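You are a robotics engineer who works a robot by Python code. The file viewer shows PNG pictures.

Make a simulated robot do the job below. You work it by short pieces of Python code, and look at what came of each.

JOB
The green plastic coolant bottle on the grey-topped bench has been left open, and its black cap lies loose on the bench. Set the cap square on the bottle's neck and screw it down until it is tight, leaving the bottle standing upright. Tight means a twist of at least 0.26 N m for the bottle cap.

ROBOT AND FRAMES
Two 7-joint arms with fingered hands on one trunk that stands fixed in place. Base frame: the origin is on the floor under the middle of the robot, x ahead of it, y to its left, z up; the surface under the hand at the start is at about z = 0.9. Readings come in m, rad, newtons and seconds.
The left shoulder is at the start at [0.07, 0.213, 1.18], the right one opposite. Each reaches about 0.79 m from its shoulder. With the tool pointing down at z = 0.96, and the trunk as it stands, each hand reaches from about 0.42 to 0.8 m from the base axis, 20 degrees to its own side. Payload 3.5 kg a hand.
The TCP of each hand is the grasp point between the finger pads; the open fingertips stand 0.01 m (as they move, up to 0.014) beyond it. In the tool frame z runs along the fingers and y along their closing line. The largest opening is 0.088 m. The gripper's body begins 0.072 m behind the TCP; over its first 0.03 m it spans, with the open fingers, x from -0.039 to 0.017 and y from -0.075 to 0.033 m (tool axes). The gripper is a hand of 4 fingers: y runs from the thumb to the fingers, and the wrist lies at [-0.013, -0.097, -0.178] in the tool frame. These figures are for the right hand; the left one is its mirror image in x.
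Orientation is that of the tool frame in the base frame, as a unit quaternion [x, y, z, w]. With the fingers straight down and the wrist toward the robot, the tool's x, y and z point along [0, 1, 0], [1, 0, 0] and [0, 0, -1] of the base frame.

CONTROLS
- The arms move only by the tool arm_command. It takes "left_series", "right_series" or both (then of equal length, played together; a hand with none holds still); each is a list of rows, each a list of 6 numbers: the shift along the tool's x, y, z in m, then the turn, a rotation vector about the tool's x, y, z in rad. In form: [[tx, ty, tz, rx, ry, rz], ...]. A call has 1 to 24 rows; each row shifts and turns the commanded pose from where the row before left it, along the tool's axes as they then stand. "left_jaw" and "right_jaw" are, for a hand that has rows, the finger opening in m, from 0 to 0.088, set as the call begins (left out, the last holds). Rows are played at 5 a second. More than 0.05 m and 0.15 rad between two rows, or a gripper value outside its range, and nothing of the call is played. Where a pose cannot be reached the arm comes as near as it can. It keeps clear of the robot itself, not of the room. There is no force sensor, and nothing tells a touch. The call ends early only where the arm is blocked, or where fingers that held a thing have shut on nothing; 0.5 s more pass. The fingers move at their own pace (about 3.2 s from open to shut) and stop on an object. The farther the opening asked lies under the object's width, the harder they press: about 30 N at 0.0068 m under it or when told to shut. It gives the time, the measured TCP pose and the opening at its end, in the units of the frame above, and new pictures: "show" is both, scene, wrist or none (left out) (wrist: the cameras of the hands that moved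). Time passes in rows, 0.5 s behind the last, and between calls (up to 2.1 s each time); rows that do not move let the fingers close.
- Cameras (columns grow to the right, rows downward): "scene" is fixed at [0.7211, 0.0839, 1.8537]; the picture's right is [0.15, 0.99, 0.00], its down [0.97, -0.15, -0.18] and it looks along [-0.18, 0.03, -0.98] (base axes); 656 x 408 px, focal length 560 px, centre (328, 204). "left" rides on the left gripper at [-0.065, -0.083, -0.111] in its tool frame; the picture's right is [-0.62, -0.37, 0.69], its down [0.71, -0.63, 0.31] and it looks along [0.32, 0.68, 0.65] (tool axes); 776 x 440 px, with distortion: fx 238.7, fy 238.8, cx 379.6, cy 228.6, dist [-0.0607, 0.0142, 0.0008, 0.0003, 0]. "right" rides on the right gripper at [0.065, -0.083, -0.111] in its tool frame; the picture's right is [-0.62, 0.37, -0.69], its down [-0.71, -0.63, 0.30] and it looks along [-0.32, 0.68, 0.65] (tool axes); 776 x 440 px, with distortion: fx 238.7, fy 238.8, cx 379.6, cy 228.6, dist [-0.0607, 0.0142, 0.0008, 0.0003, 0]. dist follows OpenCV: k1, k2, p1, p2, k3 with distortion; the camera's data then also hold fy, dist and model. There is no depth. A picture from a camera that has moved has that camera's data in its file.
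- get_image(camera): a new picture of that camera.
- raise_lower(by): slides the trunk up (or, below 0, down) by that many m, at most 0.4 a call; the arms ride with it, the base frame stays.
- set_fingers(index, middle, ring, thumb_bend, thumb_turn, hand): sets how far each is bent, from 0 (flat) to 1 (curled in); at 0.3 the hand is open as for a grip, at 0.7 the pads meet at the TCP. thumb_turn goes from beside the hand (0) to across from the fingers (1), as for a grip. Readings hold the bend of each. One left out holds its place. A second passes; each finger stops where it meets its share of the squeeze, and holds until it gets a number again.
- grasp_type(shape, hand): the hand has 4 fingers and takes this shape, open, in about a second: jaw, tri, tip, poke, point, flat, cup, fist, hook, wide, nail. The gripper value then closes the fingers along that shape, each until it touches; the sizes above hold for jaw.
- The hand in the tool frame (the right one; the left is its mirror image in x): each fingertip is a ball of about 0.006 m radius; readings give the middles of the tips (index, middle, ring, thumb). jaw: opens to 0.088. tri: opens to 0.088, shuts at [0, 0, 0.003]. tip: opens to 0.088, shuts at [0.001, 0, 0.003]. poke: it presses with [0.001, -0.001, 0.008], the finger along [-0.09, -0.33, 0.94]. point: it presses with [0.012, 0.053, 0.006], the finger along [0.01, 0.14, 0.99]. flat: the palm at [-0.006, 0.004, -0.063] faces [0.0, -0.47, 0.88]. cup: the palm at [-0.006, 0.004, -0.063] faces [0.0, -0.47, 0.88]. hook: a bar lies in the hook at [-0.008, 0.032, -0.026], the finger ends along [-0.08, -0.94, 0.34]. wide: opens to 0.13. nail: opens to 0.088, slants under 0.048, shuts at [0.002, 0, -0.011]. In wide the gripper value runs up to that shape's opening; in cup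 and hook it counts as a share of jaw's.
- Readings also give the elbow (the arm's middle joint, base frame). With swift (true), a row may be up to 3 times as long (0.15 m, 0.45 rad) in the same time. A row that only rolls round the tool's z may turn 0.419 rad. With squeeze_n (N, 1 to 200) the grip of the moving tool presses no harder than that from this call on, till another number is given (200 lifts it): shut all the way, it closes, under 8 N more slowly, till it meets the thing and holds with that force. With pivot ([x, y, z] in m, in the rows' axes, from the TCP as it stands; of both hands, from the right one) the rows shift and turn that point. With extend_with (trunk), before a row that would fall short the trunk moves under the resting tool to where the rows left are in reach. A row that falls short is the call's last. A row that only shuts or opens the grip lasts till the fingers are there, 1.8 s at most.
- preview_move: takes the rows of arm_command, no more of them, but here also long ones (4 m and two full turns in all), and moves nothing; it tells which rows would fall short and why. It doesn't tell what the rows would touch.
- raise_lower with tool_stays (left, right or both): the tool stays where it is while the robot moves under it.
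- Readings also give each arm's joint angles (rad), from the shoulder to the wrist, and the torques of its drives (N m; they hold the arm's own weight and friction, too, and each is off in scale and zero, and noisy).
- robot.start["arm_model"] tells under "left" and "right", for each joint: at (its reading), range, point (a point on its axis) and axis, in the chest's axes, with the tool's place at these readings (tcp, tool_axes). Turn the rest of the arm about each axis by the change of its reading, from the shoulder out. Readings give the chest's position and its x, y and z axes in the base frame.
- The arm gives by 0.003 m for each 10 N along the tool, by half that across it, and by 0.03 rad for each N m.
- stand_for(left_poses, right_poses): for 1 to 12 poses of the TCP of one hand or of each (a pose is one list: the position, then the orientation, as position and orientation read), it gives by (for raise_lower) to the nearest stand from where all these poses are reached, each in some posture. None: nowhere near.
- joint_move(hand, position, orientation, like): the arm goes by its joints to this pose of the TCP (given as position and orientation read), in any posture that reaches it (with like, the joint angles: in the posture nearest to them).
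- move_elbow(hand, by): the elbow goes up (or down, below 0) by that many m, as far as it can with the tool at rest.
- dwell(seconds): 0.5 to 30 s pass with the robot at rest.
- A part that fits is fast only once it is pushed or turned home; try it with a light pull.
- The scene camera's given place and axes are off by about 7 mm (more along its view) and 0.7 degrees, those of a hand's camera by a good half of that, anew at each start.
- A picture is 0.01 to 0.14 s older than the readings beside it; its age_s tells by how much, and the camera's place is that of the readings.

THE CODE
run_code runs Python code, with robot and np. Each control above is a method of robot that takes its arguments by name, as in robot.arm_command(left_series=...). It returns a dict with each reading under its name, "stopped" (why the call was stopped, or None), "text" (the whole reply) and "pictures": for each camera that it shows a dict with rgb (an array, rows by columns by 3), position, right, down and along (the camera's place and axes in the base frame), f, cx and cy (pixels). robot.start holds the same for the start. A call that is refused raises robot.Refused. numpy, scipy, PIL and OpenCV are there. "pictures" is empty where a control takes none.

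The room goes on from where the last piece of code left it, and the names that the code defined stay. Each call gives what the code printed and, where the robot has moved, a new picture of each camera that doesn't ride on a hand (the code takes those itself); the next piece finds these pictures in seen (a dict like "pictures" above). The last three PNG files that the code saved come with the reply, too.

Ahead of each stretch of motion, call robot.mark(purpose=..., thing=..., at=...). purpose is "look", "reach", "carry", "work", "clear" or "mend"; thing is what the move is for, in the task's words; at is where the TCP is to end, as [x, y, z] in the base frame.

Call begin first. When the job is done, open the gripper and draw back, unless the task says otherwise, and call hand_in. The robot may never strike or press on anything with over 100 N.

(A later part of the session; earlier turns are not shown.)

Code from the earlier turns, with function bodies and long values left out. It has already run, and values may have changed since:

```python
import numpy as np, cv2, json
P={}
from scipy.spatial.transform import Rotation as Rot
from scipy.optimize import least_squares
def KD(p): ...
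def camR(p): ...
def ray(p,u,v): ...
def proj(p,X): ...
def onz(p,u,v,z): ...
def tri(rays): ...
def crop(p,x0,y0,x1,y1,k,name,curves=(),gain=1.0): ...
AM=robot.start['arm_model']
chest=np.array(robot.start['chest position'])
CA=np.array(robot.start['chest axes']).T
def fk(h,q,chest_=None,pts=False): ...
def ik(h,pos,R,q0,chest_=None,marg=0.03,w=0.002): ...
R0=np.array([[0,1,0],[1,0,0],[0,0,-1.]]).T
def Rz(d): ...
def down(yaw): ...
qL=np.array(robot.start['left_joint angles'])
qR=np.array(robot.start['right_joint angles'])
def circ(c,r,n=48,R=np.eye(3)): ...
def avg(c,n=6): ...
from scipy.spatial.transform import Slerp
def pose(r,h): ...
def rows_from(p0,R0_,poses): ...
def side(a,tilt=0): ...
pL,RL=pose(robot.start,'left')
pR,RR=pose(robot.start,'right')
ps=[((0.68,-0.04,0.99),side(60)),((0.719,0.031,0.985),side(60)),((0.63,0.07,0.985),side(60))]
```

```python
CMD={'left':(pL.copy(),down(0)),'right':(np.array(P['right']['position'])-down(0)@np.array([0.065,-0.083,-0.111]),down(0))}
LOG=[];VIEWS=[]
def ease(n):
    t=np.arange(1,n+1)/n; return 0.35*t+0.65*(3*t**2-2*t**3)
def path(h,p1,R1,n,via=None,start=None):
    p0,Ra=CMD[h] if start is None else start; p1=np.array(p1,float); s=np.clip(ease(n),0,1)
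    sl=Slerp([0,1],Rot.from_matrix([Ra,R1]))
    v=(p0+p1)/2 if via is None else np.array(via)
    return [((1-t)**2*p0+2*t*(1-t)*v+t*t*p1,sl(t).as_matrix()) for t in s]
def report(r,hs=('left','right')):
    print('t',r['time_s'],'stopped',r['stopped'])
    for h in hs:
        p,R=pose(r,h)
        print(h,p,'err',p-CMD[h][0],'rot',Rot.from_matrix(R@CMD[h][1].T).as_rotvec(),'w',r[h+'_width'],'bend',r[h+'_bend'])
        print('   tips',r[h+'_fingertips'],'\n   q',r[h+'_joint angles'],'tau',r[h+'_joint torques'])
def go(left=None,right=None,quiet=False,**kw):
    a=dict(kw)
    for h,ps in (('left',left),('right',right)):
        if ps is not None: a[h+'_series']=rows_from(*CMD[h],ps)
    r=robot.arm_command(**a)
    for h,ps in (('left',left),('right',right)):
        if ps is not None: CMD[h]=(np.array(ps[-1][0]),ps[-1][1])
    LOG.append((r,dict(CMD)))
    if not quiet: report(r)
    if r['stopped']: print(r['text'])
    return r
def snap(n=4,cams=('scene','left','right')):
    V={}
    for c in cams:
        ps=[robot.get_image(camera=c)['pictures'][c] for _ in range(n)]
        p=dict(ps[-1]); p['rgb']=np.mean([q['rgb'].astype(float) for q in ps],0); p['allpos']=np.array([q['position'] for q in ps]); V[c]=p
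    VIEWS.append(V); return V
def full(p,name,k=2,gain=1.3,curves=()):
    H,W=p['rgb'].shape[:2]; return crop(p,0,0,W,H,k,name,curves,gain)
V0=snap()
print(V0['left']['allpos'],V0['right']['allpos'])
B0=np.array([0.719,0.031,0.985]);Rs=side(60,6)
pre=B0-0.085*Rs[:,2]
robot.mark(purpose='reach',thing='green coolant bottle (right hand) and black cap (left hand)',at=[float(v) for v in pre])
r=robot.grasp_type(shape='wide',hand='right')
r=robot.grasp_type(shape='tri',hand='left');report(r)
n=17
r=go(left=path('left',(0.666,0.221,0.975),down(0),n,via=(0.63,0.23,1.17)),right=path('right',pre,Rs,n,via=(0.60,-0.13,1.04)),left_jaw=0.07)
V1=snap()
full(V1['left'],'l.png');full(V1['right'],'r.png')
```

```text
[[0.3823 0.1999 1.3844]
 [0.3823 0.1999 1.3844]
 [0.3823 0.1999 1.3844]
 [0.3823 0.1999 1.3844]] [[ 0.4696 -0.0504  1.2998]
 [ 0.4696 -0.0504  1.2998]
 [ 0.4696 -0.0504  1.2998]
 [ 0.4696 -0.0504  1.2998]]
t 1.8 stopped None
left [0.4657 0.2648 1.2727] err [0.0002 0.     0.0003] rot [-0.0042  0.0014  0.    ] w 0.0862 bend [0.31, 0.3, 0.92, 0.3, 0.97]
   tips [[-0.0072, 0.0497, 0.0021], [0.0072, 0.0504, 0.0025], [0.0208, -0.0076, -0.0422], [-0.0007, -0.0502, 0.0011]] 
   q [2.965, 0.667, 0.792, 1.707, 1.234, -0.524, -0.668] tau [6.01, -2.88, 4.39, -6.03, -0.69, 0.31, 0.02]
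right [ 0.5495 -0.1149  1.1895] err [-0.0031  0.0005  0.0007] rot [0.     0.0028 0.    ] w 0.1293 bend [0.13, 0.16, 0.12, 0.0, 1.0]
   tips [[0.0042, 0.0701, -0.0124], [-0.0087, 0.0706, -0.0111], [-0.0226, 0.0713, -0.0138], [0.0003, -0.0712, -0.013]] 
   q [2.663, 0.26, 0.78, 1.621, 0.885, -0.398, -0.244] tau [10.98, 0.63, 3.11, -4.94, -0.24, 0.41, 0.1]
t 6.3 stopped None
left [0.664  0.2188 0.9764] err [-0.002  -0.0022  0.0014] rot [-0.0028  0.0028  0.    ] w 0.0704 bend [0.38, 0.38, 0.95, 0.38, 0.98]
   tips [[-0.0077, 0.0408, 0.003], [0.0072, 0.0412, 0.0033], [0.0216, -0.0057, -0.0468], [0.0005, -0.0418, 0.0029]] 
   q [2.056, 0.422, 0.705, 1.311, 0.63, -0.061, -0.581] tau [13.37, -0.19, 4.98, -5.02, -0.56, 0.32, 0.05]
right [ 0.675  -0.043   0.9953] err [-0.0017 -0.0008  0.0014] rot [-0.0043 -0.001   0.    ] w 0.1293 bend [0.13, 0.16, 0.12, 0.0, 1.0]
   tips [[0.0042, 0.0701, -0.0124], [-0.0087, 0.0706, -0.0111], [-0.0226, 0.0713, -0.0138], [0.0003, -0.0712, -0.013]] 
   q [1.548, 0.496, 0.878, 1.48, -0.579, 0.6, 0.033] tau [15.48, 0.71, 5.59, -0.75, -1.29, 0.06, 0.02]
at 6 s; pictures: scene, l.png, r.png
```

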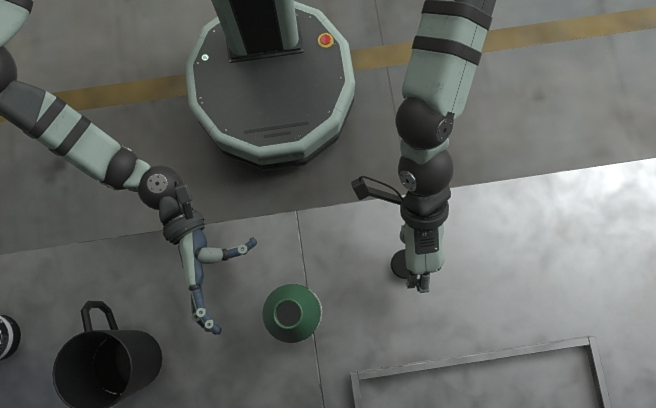

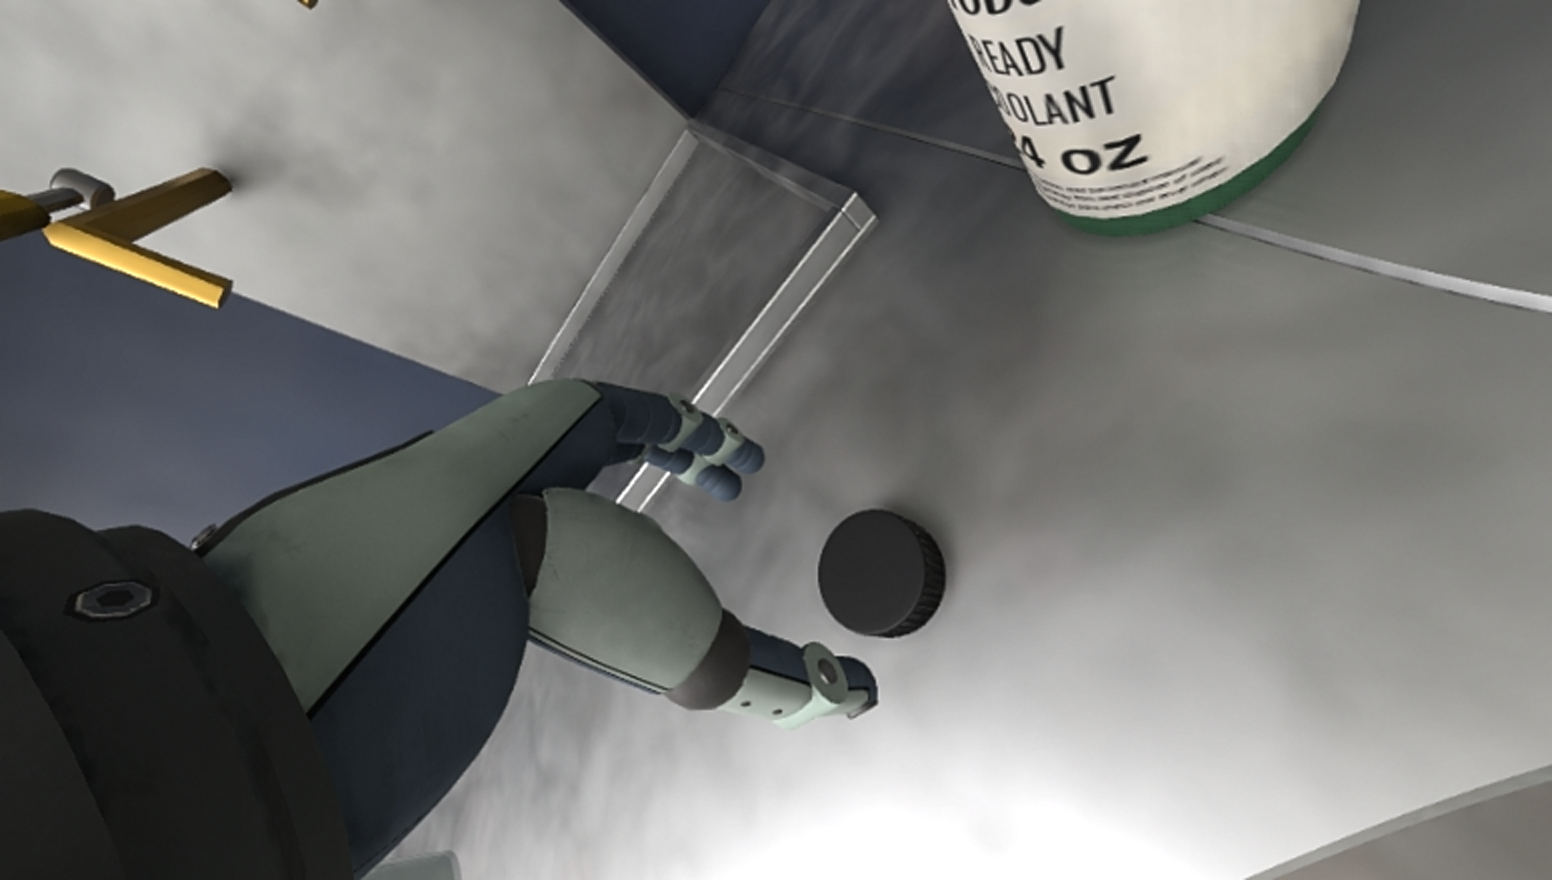

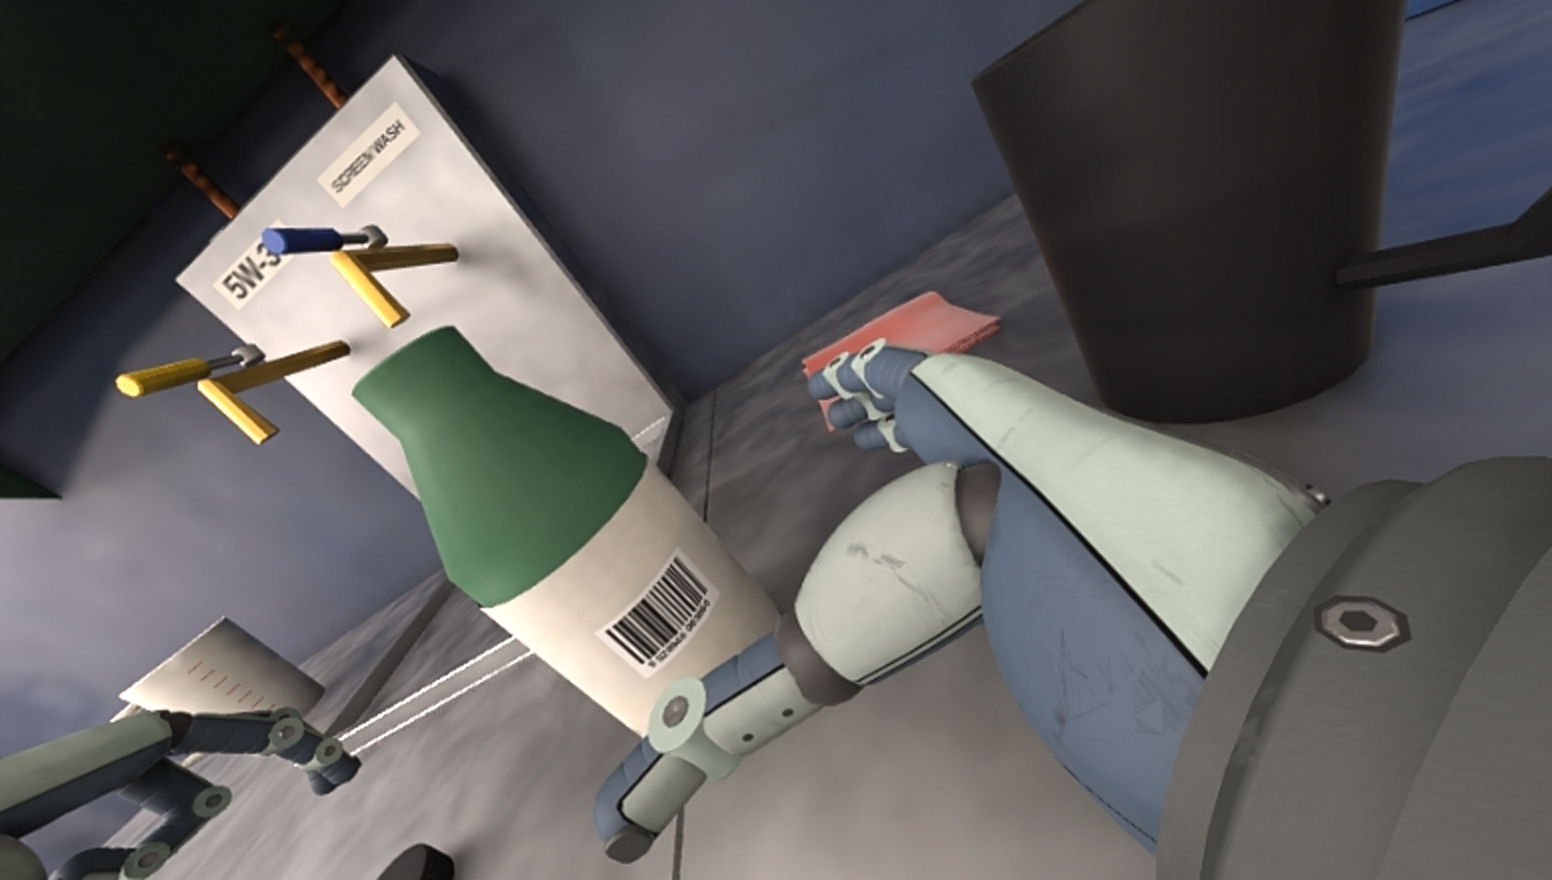

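```python
OFF={'left':np.array([-0.065,-0.083,-0.111]),'right':np.array([0.065,-0.083,-0.111])}
for V,rr in ((V0,robot.start),(V1,r)):
  for h in ('left','right'):
    p,R=pose(rr,h); print(h,R.T@(V[h]['position']-p),(camR(V[h])@R).ravel(), 'fk',fk(h,rr[h+'_joint angles'],np.array(rr['chest position']))[0]-p)
print(r['chest position'],r['chest axes'])
def tips(rr,h):
    p,R=pose(rr,h); return p+np.array(rr[h+'_fingertips'])@R.T
def sph(p,c,rad,n=24):
    d=c-p['position'];d/=np.linalg.norm(d);a=np.cross(d,[0.3,0.5,0.8]);a/=np.linalg.norm(a);b=np.cross(d,a)
    return circ(c,rad,n,np.array([a,b,d]).T)
r1=r
p=V1['left']
crop(p,330,190,490,375,6,'l.png',[sph(p,t,0.006) for t in tips(r,'left')]+[circ((0.6663,0.2223,0.923),0.0248),circ((0.6663,0.2223,0.907),0.0248)],gain=1.6)
p=V1['right']
crop(p,140,150,470,440,4,'r.png',[sph(p,t,0.006) for t in np.r_[tips(r,'left'),tips(r,'right')]]+[circ((0.6663,0.2223,0.923),0.0248),circ((0.719,0.031,1.1),0.0195),circ((0.719,0.031,1.02),0.0425)],gain=1.4)
p=V1['scene']
crop(p,170,210,460,360,5,'s.png',[sph(p,t,0.006) for t in np.r_[tips(r,'left'),tips(r,'right')]]+[circ((0.6663,0.2223,0.923),0.0248),circ((0.719,0.031,1.1),0.0195),circ((0.719,0.031,1.02),0.0425)],gain=1.4)
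```

```text
left [-0.0652 -0.0835 -0.1116] [-0.6183 -0.3675  0.6947  0.7162 -0.6275  0.3054  0.3236  0.6863  0.6512] fk [-0.0045 -0.0007  0.0028]
right [ 0.0646 -0.08   -0.1105] [-0.6182  0.3686 -0.6943 -0.7155 -0.6296  0.3029 -0.3254  0.684   0.6529] fk [-0.0022 -0.0015  0.0021]
left [-0.0647 -0.0836 -0.1108] [-0.6198 -0.3672  0.6935  0.7143 -0.6301  0.3047  0.3251  0.6843  0.6528] fk [-0.0034  0.      0.0022]
right [ 0.0648 -0.0825 -0.1115] [-0.6199  0.3682 -0.693  -0.7147 -0.6296  0.3048 -0.3241  0.6842  0.6534] fk [-0.003  -0.0001  0.0027]
[0.004, 0.0008, 1.1791] [[1.0, 0.0, -0.0041], [0.0, 1.0, -0.0002], [0.0041, 0.0002, 1.0]]
at 6 s; pictures: l.png, r.png, s.png
```

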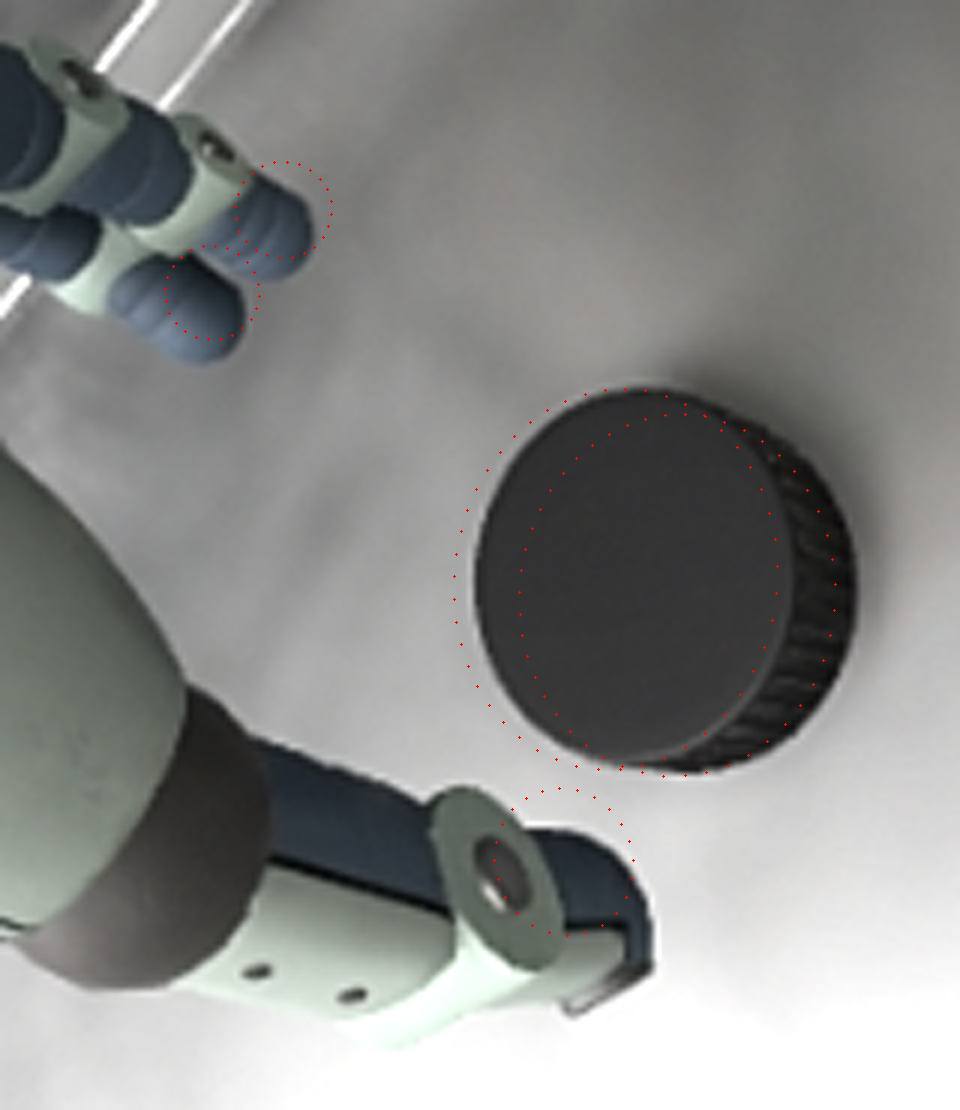

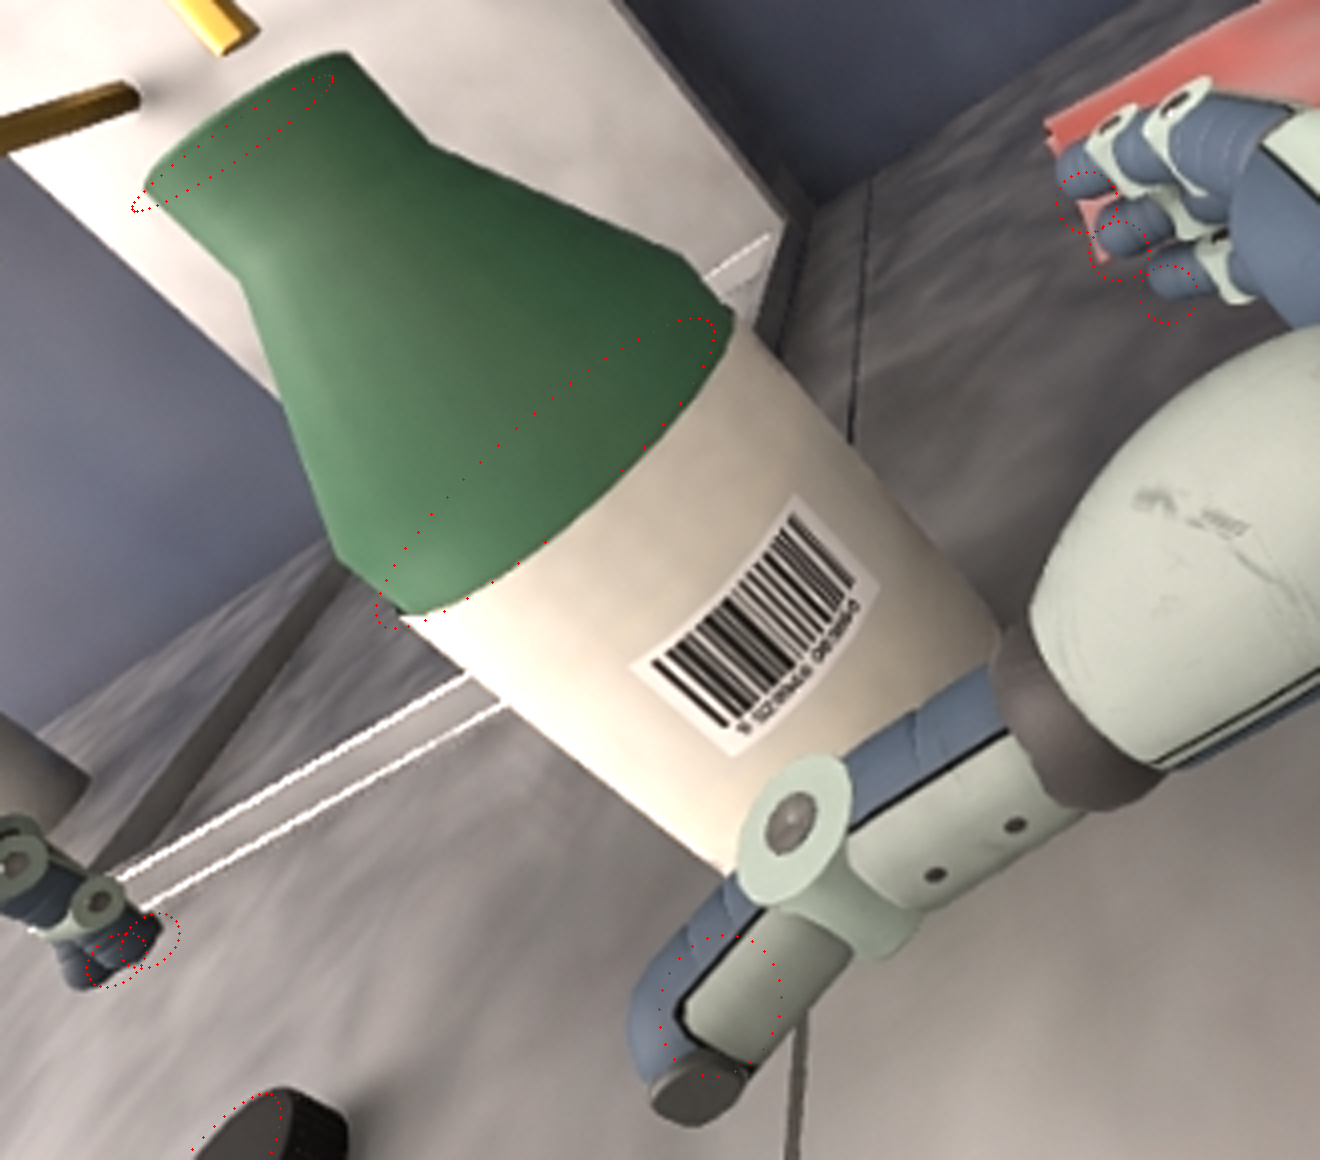

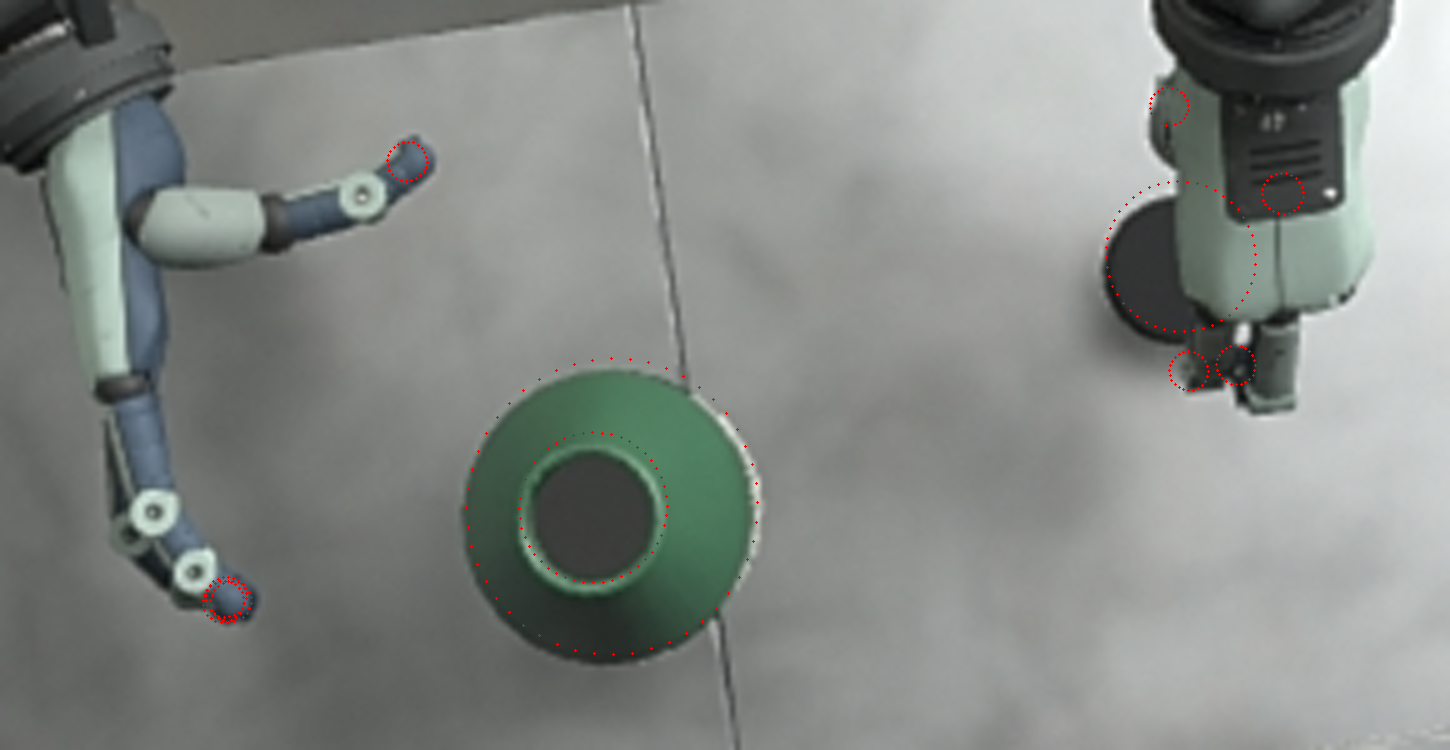

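```python
def cp(x0,y0,k): return lambda X,Y: np.array([x0+(X+.5)/k-.5,y0+(Y+.5)/k-.5])
def corr(p,d):
    q=dict(p);R=camR(p);q['position']=p['position']+R.T@d[:3]
    R2=cv2.Rodrigues(np.array(d[3:],float))[0]@R;q['right'],q['down'],q['along']=R2;return q
def rays(p,uv):
    K,D=KD(p);x=cv2.undistortPointsIter(np.array(uv,float).reshape(-1,1,2),K,D,None,None,(3,30,1e-8))[:,0]
    d=np.c_[x,np.ones(len(x))]@camR(p);return d/np.linalg.norm(d,axis=1)[:,None]
def res_circle(p,uv,c,rad,R=np.eye(3),normals=False):
    C=proj(p,circ(c,rad,180,R));uv=np.array(uv)
    i=np.argmin(((uv[:,None]-C[None])**2).sum(2),1)
    t=C[(i+1)%180]-C[i-1];t/=np.linalg.norm(t,axis=1)[:,None];n=np.c_[t[:,1],-t[:,0]]
    if normals: return n
    return ((uv-C[i])*n).sum(1)
def res_sil(p,uv,c,rad,ax=np.array([0,0,1.])):
    d=rays(p,uv);n=np.cross(d,ax);n/=np.linalg.norm(n,axis=1)[:,None];w=np.array(c)-p['position']
    return (abs(n@w)-rad)*p['f']/np.linalg.norm(w)
from scipy.ndimage import map_coordinates,gaussian_filter
def refine(p,uvs,L=1.5):
    im=p['rgb'].astype(float)
    if 'g' not in p:
        p['g']=[(gaussian_filter(im[...,c],0.7,order=(0,1)),gaussian_filter(im[...,c],0.7,order=(1,0))) for c in range(3)]
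    out=[]
    for uv in uvs:
        G=np.array([[map_coordinates(g,[[uv[1]],[uv[0]]],order=1)[0] for g in gg] for gg in p['g']])
        n=np.linalg.svd(G)[2][0];s=np.linspace(-L,L,31);q=uv+s[:,None]*n
        m=sum((map_coordinates(gx,[q[:,1],q[:,0]],order=1)*n[0]+map_coordinates(gy,[q[:,1],q[:,0]],order=1)*n[1])**2 for gx,gy in p['g'])
        w=np.clip(m-0.5*m.max(),0,None);out.append(uv+n*(w@s)/w.sum())
    return np.array(out)
OBS=[]
def add(vi,c,kind,name,f,pts,ref=True):
    uv=np.array([f(*q) for q in pts])
    if ref and kind in('circ','sil'): uv=refine(VIEWS[vi][c],uv)
    OBS.append((vi,c,kind,name,uv))
f=cp(330,190,6)
add(1,'left','tip',('left',np.array(r1['left_fingertips'][:2])),f,[(266,232),(196,313)])
add(1,'left','circ','captop',f,[(475,575),(640,388),(793,580),(520,445),(520,705),(760,685),(775,490),(580,752)])
add(1,'left','circ','capbot',f,[(858,595),(810,722),(700,773),(820,480)])
f=cp(140,150,4)
add(1,'right','tip',('right',np.array(r1['right_fingertips'][:3])),f,[(1086,170),(1127,227),(1178,272)])
add(1,'right','circ','mouth',f,[(240,95),(300,60),(180,143)])
add(1,'right','sil','neck',f,[(390,100),(195,233),(370,78),(175,215)])
add(1,'right','sil','body',f,[(710,283),(900,505),(600,780),(800,385),(450,658),(700,850),(970,590)])
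add(1,'right','circ','labtop',f,[(560,528),(680,410),(450,603),(620,475)])
add(1,'right','circ','captop',f,[(225,1122),(255,1096)])
add(1,'right','circ','capbot',f,[(348,1140)])
f=cp(170,210,5)
add(1,'scene','tip',('right',np.array(r1['right_fingertips'])[[0,3]]),f,[(230,598),(412,160)])
f=cp(230,220,6)
add(0,'scene','circ','mouth',f,[(262,564),(350,653),(288,626),(288,502)])
add(0,'scene','circ','shoulder',f,[(195,560),(370,382),(370,738),(245,435),(245,685)])
add(0,'scene','circ','captop',f,[(1146,262),(1056,173),(1120,199),(1120,326),(993,199)])
f=cp(460,50,8)
add(0,'left','circ','mouth',f,[(178,225),(250,125),(335,90),(384,115)])
add(0,'left','circ','labtop',f,[(340,607),(480,555),(590,460)])
add(0,'left','sil','body',f,[(700,540),(660,430),(360,770),(275,635)])
add(0,'left','circ','labbot',f,[(500,843),(610,815),(700,735)])
f=cp(440,40,6)
add(0,'left','circ','captop',f,[(147,1080),(170,1028),(222,1008)])
add(0,'left','circ','capbot',f,[(297,1080),(275,1130),(225,1151)])
f=cp(200,60,8)
add(0,'right','circ','mouth',f,[(700,154),(800,195),(890,320),(655,172)])
add(0,'right','circ','labtop',f,[(315,580),(430,722),(620,800)])
add(0,'right','sil','body',f,[(640,895),(220,635),(570,975)])
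add(0,'right','circ','labbot',f,[(190,920),(290,1005),(400,1040)])
f=cp(60,35,12)
add(0,'right','circ','captop',f,[(185,290),(330,208),(600,265),(820,420),(700,625),(500,590)])
add(0,'right','circ','capbot',f,[(300,580),(500,695),(730,738),(870,680)])
f=cp(0,0,2)
add(1,'left','circ','labbot',f,[(1100,219),(1200,194),(1280,143)])
add(1,'left','sil','body',f,[(985,85),(1355,25),(960,28)])
for nm,a,b in [('A',(404,245),(176,280)),('B',(502,102),(318,181)),('C',(527,121),(340,207)),('D',(582,24),(420,131))]:
    add(0,'left','pt',nm,f,[a]);add(1,'right','pt',nm,f,[b])
add(0,'left','pt','E',f,[(1201,382)]);add(0,'right','pt','E',f,[(259,446)]);add(0,'scene','pt','E',cp(0,0,1),[(297,210)])
PT={nm:tri([ray(VIEWS[o[0]][o[1]],*o[4][0]) for o in OBS if o[2]=='pt' and o[3]==nm])[0] for nm in 'ABCDE'}
READ={0:robot.start,1:r1}
CT={'left':np.array([[-0.6195,-0.3678,0.6936],[0.7150,-0.6295,0.3043],[0.3247,0.6845,0.6527]])};CT['right']=CT['left']*np.array([[1,-1,-1],[-1,1,1],[-1,1,1]])
def toolpose(p,h):
    R=Rot.from_matrix(camR(p).T@CT[h]).as_matrix(); return p['position']-R@OFF[h],R
par={'left':np.zeros(6),'right':np.zeros(6),'scene':np.zeros(6),'cap':np.array([0.666,0.222,0.923,0.907,0.0248]),'bot':np.array([0.719,0.031,1.1,0.0195,0.0425,1.02,0.92,1.033])}
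for k in PT: par[k]=PT[k]
for vi in (0,1):
    for h in('left','right'): par[(vi,h)]=np.zeros(6)
def cam(Q,vi,c): return corr(VIEWS[vi][c],Q[c]+Q.get((vi,c),0))
def resid(Q,split=False):
    out=[];c_=Q['cap'];b=Q['bot']
    CI={'captop':(c_[:3],c_[4]),'capbot':([c_[0],c_[1],c_[3]],c_[4]),'mouth':(b[:3],b[3]),'neck':(b[:3],b[3]),'body':([b[0],b[1],0.98],b[4]),'labtop':([b[0],b[1],b[5]],b[4]),'labbot':([b[0],b[1],b[6]],b[4]),'shoulder':([b[0],b[1],b[7]],b[4])}
    for vi,c,kind,name,uv in OBS:
        p=cam(Q,vi,c)
        if kind=='circ': e=res_circle(p,uv,*CI[name])/0.35
        elif kind=='sil': e=res_sil(p,uv,*CI[name])/0.35
        elif kind=='pt': e=(proj(p,Q[name])-uv).ravel()/0.6
        elif kind=='tip':
            t,R=toolpose(VIEWS[vi][name[0]],name[0]); p=corr(VIEWS[vi][c],Q[c])
            e=(proj(p,t+name[1]@R.T)-uv).ravel()/1.0
        out.append(e)
    if split: return out
    for h in('left','right'): out.append(Q[h]/([0.003]*3+[0.006]*3))
    out.append(Q['scene']/[0.006,0.006,0.01,0.01,0.01,0.01])
    for k in Q:
        if isinstance(k,tuple): out.append(Q[k]/([0.002 if k==(0,'right') else 0.0005]*3+[0.0015]*3))
    out.append([(b[7]-1.033)/0.003])
    return np.concatenate(out)
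def solve(par,resid):
    keys=list(par);sz=np.cumsum([0]+[len(par[k]) for k in keys])
    un=lambda x:{k:x[sz[i]:sz[i+1]] for i,k in enumerate(keys)}
    s=least_squares(lambda x:resid(un(x)),np.concatenate([par[k] for k in keys]),loss='soft_l1',f_scale=2,x_scale=0.003,max_nfev=40)
    return un(s.x),un(np.sqrt(np.diag(np.linalg.pinv(s.jac.T@s.jac)))),s
Q,SD,s=solve(par,resid)
for k in Q: print(k,Q[k],SD[k])
for o,e in zip(OBS,resid(Q,True)): print(o[:3],o[3] if o[2]!='tip' else '',np.round(e,1))
```

```text
left [ 0.0019 -0.0019  0.0047 -0.0004 -0.0004  0.0021] [0.0006 0.0007 0.0013 0.0027 0.0024 0.0023]
right [-0.0002  0.0033  0.0074  0.0051 -0.0024 -0.0015] [0.0008 0.0006 0.0013 0.0022 0.0031 0.002 ]
scene [ 0.0026 -0.0068 -0.0017  0.0071  0.0069  0.0018] [0.0037 0.004  0.0031 0.0043 0.004  0.0038]
cap [0.6694 0.2187 0.9183 0.9006 0.0242] [0.0011 0.0008 0.0011 0.0012 0.0001]
bot [0.7211 0.0275 1.095  0.0194 0.0424 1.0153 0.9161 1.0313] [0.001  0.0005 0.0008 0.0001 0.0001 0.0009 0.0011 0.0026]
A [1.1789 0.4976 1.3957] [0.0056 0.0034 0.0021]
B [1.1776 0.2665 1.3667] [0.0047 0.0021 0.0018]
C [1.1748 0.2666 1.3345] [0.0047 0.0021 0.0017]
D [1.1712 0.1341 1.3321] [0.0044 0.0017 0.0017]
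E [0.5505 0.049  0.9014] [0.0011 0.0008 0.0021]
(0, 'left') [-0.0001  0.0001  0.      0.0007 -0.0006  0.0014] [0.0005 0.0005 0.0005 0.0014 0.0014 0.0015]
(0, 'right') [ 0.0007  0.0015 -0.0028 -0.     -0.0003 -0.0001] [0.0009 0.001  0.0011 0.0014 0.0014 0.0013]
(1, 'left') [ 0.0001 -0.0003  0.0001 -0.0009  0.0006 -0.0013] [0.0004 0.0005 0.0005 0.0015 0.0014 0.0015]
(1, 'right') [-0.0003  0.0001  0.0003  0.0006  0.0005 -0.    ] [0.0005 0.0005 0.0005 0.0014 0.0015 0.0013]
(1, 'left', 'tip')  [ 0.3 -0.1 -0.2  0.4]
(1, 'left', 'circ') captop [ 0.2 -0.9  0.   0.2  0.7 -0.8  1.9  0.1]
(1, 'left', 'circ') capbot [-0.3  0.2 -1.2 -0.5]
(1, 'right', 'tip')  [ 1.7  0.8 -0.3 -0.6 -0.3 -0.6]
(1, 'right', 'circ') mouth [0.4 0.4 0.1]
(1, 'right', 'sil') neck [0.9 0.2 1.  0.2]
(1, 'right', 'sil') body [-2.9  0.   0.2  0.5  0.3  0.1  0.2]
(1, 'right', 'circ') labtop [-0.3 -0.1 -0.6 -0.2]
(1, 'right', 'circ') captop [-0.4 -0.5]
(1, 'right', 'circ') capbot [-0.6]
(1, 'scene', 'tip')  [0.7 0.6 1.  0.5]
(0, 'scene', 'circ') mouth [-1.   0.9 -0.3  2.3]
(0, 'scene', 'circ') shoulder [-0.4  1.2  1.1  0.6 -0.2]
(0, 'scene', 'circ') captop [-0.1  0.  -0.3  0.  -0.5]
(0, 'left', 'circ') mouth [ 1.7  1.1  1.8 -0.3]
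(0, 'left', 'circ') labtop [1.1 1.4 1.7]
(0, 'left', 'sil') body [ 0.5  0.3 -0.4  1.1]
(0, 'left', 'circ') labbot [-0.3 -0.3  0.2]
(0, 'left', 'circ') captop [-0.5 -0.2  0.3]
(0, 'left', 'circ') capbot [ 1.1  0.2 -0.1]
(0, 'right', 'circ') mouth [-0.6  1.1 -0.8  0.9]
(0, 'right', 'circ') labtop [-0.3  0.3  1.1]
(0, 'right', 'sil') body [-0.1  0.2 -0.3]
(0, 'right', 'circ') labbot [-0.6 -0.5 -0. ]
(0, 'right', 'circ') captop [-0.1  0.6  0.8  0.6  1.1 -0.6]
(0, 'right', 'circ') capbot [ 0.6  0.5  0.3 -0.2]
(1, 'left', 'circ') labbot [-0.2  0.4  0.3]
(1, 'left', 'sil') body [0.7 1.1 0.7]
(0, 'left', 'pt') A [0.2 0.7]
(1, 'right', 'pt') A [ 0.1 -0.7]
(0, 'left', 'pt') B [0.1 0.6]
(1, 'right', 'pt') B [ 0.1 -0.6]
(0, 'left', 'pt') C [0.1 0.4]
(1, 'right', 'pt') C [ 0.1 -0.4]
(0, 'left', 'pt') D [-0.  -0.9]
(1, 'right', 'pt') D [-0.2  0.9]
(0, 'left', 'pt') E [-2.1 -0.1]
(0, 'right', 'pt') E [-0.6  0.5]
(0, 'scene', 'pt') E [-2. -0.]
at 6 s; pictures: none, as the robot has not moved
```

```python
for h in ('left','right'):
    p,R=pose(r1,h);p2,R2=toolpose(V1[h],h);print(p,p2,Rot.from_matrix(R2@CMD[h][1].T).as_rotvec())
    CMD[h]=((p+p2)/2,R2)
CAP=Q['cap'].copy();BOT=Q['bot'].copy()
gR=np.array([BOT[0],BOT[1],0.988])+0.006*Rs[:,2]
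gL=np.array([CAP[0],CAP[1],0.9150])
robot.mark(purpose='reach',thing='black cap (left hand) and green coolant bottle (right hand)',at=[float(v) for v in gL])
n=8
r=go(left=path('left',gL,down(0),n,via=(gL[0],gL[1],0.95)),right=path('right',gR,Rs,n,via=gR-0.045*Rs[:,2]),left_jaw=0.062,right_jaw=0.11)
V2=snap();r2=r
def C(V,c): return corr(V[c],Q[c])
p=C(V2,'left')
crop(p,320,190,490,375,6,'l.png',[sph(p,t,0.006) for t in tips(r,'left')]+[circ(CAP[:3],CAP[4]),circ((CAP[0],CAP[1],CAP[3]),CAP[4])],gain=1.6)
p=C(V2,'right')
full(p,'r.png',curves=[sph(p,t,0.006) for t in tips(r,'right')]+[circ(BOT[:3],BOT[3]),circ((BOT[0],BOT[1],BOT[5]),BOT[4])])
crop(C(V2,'scene'),170,210,460,370,5,'s.png',gain=1.4)
```

```text
[0.664  0.2188 0.9764] [0.6633 0.2191 0.9762] [-0.0031  0.0027  0.0009]
[ 0.675  -0.043   0.9953] [ 0.6752 -0.0436  0.9953] [-0.0036 -0.0015  0.0005]
t 8.3 stopped None
left [0.6706 0.2185 0.9159] err [ 0.0012 -0.0002  0.0009] rot [-0.0042  0.0014 -0.    ] w 0.0612 bend [0.42, 0.42, 0.95, 0.43, 0.99]
   tips [[-0.0073, 0.0367, 0.0039], [0.0074, 0.037, 0.0018], [0.0211, -0.0062, -0.0455], [0.0005, -0.0376, 0.0021]] 
   q [1.915, 0.394, 0.679, 1.243, 0.534, -0.002, -0.583] tau [14.06, 0.02, 4.76, -4.55, -0.64, 0.35, 0.04]
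right [0.7223 0.0343 0.987 ] err [-0.0018  0.0017 -0.0004] rot [ 0.0052 -0.0003  0.0029] w 0.1089 bend [0.22, 0.23, 0.21, 0.0, 1.0]
   tips [[0.0046, 0.0612, -0.0048], [-0.0088, 0.0612, -0.0031], [-0.0226, 0.0607, -0.0063], [-0.0003, -0.0617, -0.0042]] 
   q [1.442, 0.218, 1.0, 1.091, -0.415, 0.532, 0.157] tau [16.56, -0.71, 5.14, -1.89, -1.25, 0.15, 0.05]
at 8 s; pictures: scene, l.png, r.png, s.png
```

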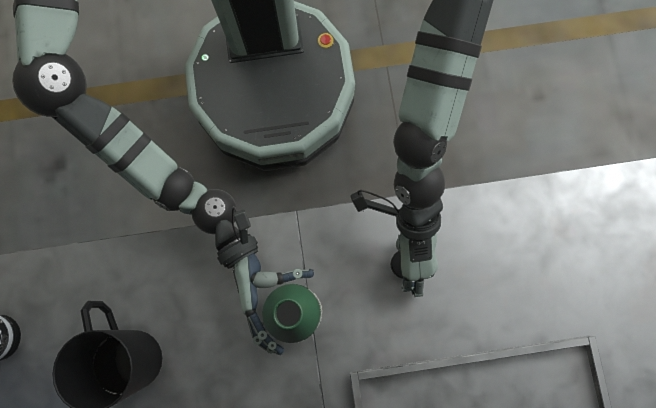

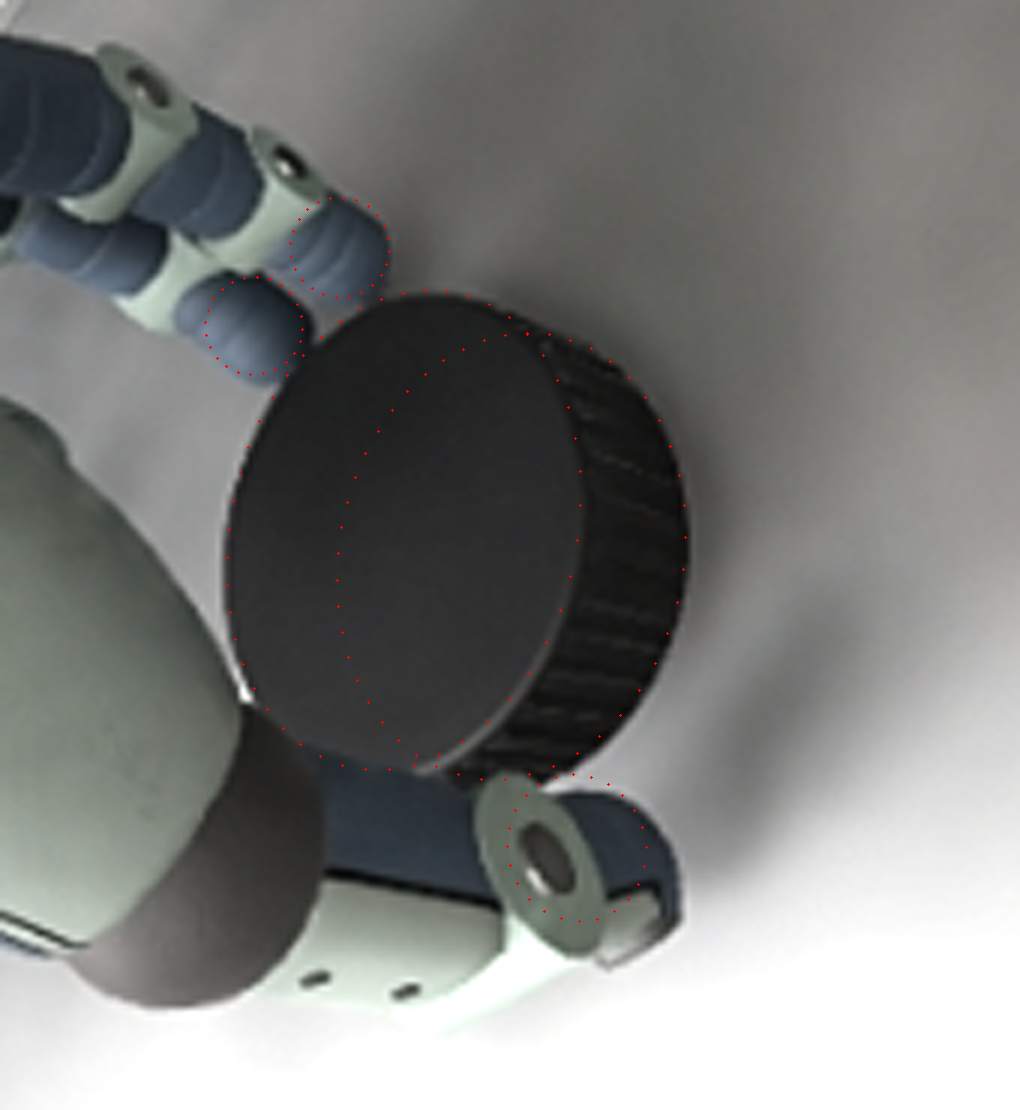

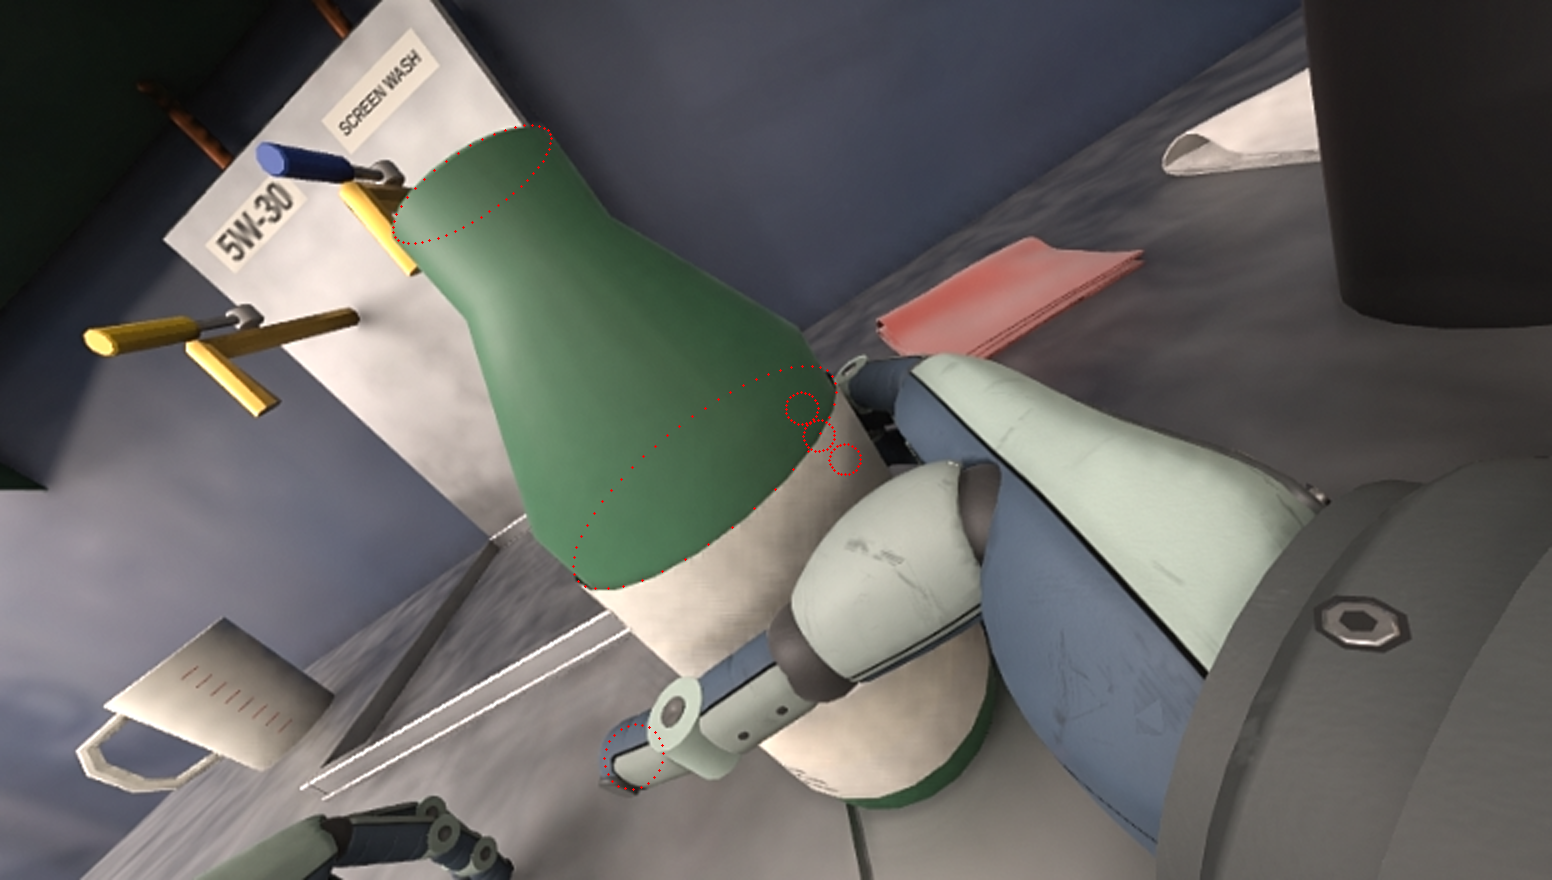

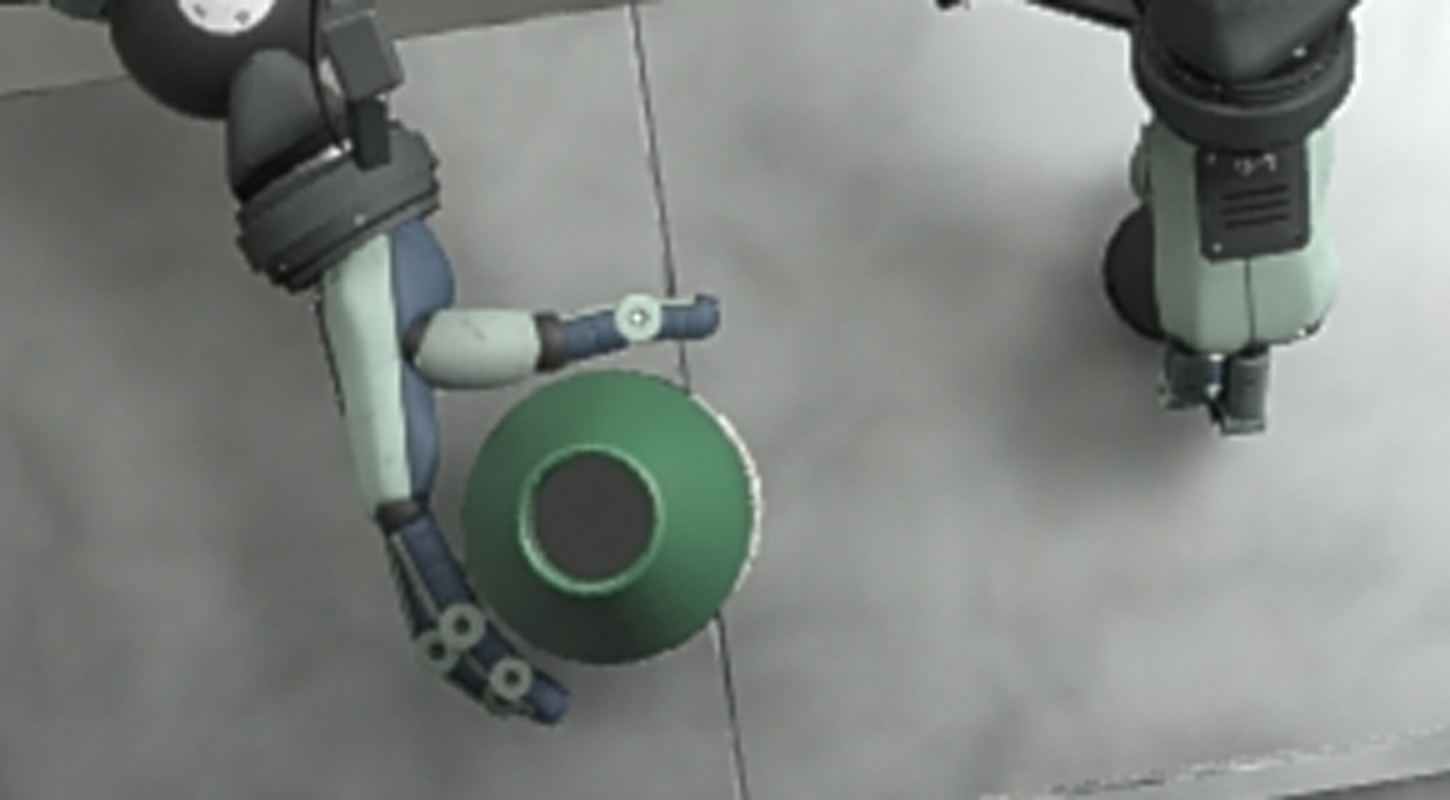

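```python
def ontool(V,c,h,uv,x):
    p=C(V,c);t,R=toolpose(V[h],h);o,d=ray(p,*uv);o=R.T@(o-t);d=R.T@d
    return o+d*(x-o[0])/d[0]
f=cp(170,210,5)
t,R=toolpose(V2['right'],'right');bc=R.T@(np.array([BOT[0],BOT[1],0.988])-t);print('bottle in tool',bc)
for nm,q in dict(tIP=(638,317),tMCP=(550,343),ttip=(700,317),tbulge=(510,382),PIP=(460,625),DIP=(510,677),tip=(553,705),MCP=(400,515),palm=(438,460)).items():
    X=ontool(V2,'scene','right',f(*q),0.008);print(nm,X,np.linalg.norm((X-bc)[1:])-BOT[4])
f=cp(0,0,2)
for nm,q,x in [('PIP',(822,398),0.014),('DIP',(786,412),0.012),('tIP',(673,657),0.009)]:
    X=ontool(V0,'right','right',f(*q),x);print('jaw',nm,X,np.linalg.norm((X-bc)[1:])-BOT[4])
X=ontool(V2,'right','right',f(673,710),0.009);print('now tIP',X)
t,R=toolpose(V2['left'],'left');print('cap in tool',R.T@(CAP[:3]-t),t)
```

```text
bottle in tool [ 0.0002  0.0015 -0.0058]
tIP [ 0.008  -0.0554 -0.0227] 0.016951885101092252
tMCP [ 0.008  -0.0383 -0.0446] 0.01317434507227394
ttip [ 0.008  -0.0623 -0.0051] 0.021465660326789274
tbulge [ 0.008  -0.023  -0.0514] 0.009370356464964341
PIP [ 0.008   0.0489 -0.038 ] 0.01490692417283164
DIP [ 0.008   0.0576 -0.0183] 0.015123868336859289
tip [ 0.008   0.0606 -0.0033] 0.016776520040097977
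MCP [ 0.008   0.0255 -0.067 ] 0.02330835527869264
palm [ 0.008   0.0064 -0.0626] 0.014653537211653148
jaw PIP [ 0.014   0.0365 -0.0295] -0.0001059689261700969
jaw DIP [ 0.012   0.0446 -0.0093] 0.0008652530900211466
jaw tIP [ 0.009  -0.0456 -0.0148] 0.005548974886023385
now tIP [ 0.009  -0.0566 -0.024 ]
cap in tool [ 0.0002  0.0012 -0.0016] [0.6682 0.2185 0.9167]
at 8 s; pictures: none, as the robot has not moved
```

```python
gR=CMD['right'][0]+Rs@np.array([0,0.0035,-0.0015]);gL=CMD['left'][0]+np.array([0.001,0,-0.0027])
n=2
L=path('left',gL,down(0),n);Rr=path('right',gR,Rs,n)
r=go(left=L+[L[-1]]*4,right=Rr+[Rr[-1]]*4,left_jaw=0.0,right_jaw=0.0,squeeze_n=20)
V3=snap();r3=r
p=C(V3,'left')
crop(p,320,190,490,375,6,'l.png',[sph(p,t,0.006) for t in tips(r,'left')]+[circ(CAP[:3],CAP[4]),circ((CAP[0],CAP[1],CAP[3]),CAP[4])],gain=1.6)
p=C(V3,'right')
full(p,'r.png',curves=[sph(p,t,0.006) for t in tips(r,'right')]+[circ(BOT[:3],BOT[3]),circ((BOT[0],BOT[1],BOT[5]),BOT[4]),circ((BOT[0],BOT[1],BOT[6]),BOT[4])])
crop(C(V3,'scene'),170,210,460,370,5,'s.png',[circ(BOT[:3],BOT[3])],gain=1.4)
print(r['text'])
```

```text
t 10.0 stopped None
left [0.6717 0.2199 0.9139] err [0.0013 0.0012 0.0016] rot [-0.0028  0.0028  0.    ] w 0.0394 bend [0.5, 0.51, 0.98, 0.55, 1.0]
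   tips [[-0.0082, 0.0269, 0.0032], [0.0069, 0.0263, 0.003], [0.0208, -0.0058, -0.0502], [0.0, -0.0274, 0.0039]] 
   q [1.908, 0.393, 0.677, 1.234, 0.531, -0.003, -0.585] tau [13.85, 0.03, 4.65, -4.78, -0.67, 0.33, 0.02]
right [0.7253 0.03   0.9878] err [-0.0011  0.0004  0.0003] rot [ 0.0047 -0.0023  0.0011] w 0.0846 bend [0.3, 0.36, 0.38, 0.27, 0.97]
   tips [[0.005, 0.0493, 0.0021], [-0.0087, 0.043, 0.0037], [-0.0224, 0.0412, -0.0001], [-0.0005, -0.0526, 0.0005]] 
   q [1.442, 0.222, 0.998, 1.082, -0.417, 0.522, 0.161] tau [16.01, -1.2, 4.86, -0.54, -1.52, -0.1, -0.02]
time_s: 10.0
left_position: [0.6717, 0.2199, 0.9139]
left_orientation: [0.707, 0.707, -0.002, 0.0]
left_width: 0.0394
left_shape: tri
left_bend: [0.5, 0.51, 0.98, 0.55, 1.0]
left_fingertips: [[-0.0082, 0.0269, 0.0032], [0.0069, 0.0263, 0.003], [0.0208, -0.0058, -0.0502], [0.0, -0.0274, 0.0039]]
left_joint angles: [1.908, 0.393, 0.677, 1.234, 0.531, -0.003, -0.585]
left_joint torques: [13.85, 0.03, 4.65, -4.78, -0.67, 0.33, 0.02]
left_elbow: [0.3397, 0.3099, 1.2489]
right_position: [0.7253, 0.03, 0.9878]
right_orientation: [0.642, 0.371, 0.581, -0.336]
right_width: 0.0846
right_shape: wide
right_bend: [0.3, 0.36, 0.38, 0.27, 0.97]
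right_fingertips: [[0.005, 0.0493, 0.0021], [-0.0087, 0.043, 0.0037], [-0.0224, 0.0412, -0.0001], [-0.0005, -0.0526, 0.0005]]
right_joint angles: [1.442, 0.222, 0.998, 1.082, -0.417, 0.522, 0.161]
right_joint torques: [16.01, -1.2, 4.86, -0.54, -1.52, -0.1, -0.02]
right_elbow: [0.359, -0.253, 1.1276]
left joints allow a turn about the tool's z of: [1.047, -0.873]
right joints allow a turn about the tool's z of: [1.571, -0.524]
trunk travel left (down, up): [-0.743, 0.097]
chest position: [0.0056, -0.0002, 1.1796]
chest axes: [[1.0, -0.0001, -0.0045], [0.0001, 1.0, -0.0001], [0.0045, 0.0001, 1.0]]
at 10 s; pictures: scene, l.png, r.png, s.png
```

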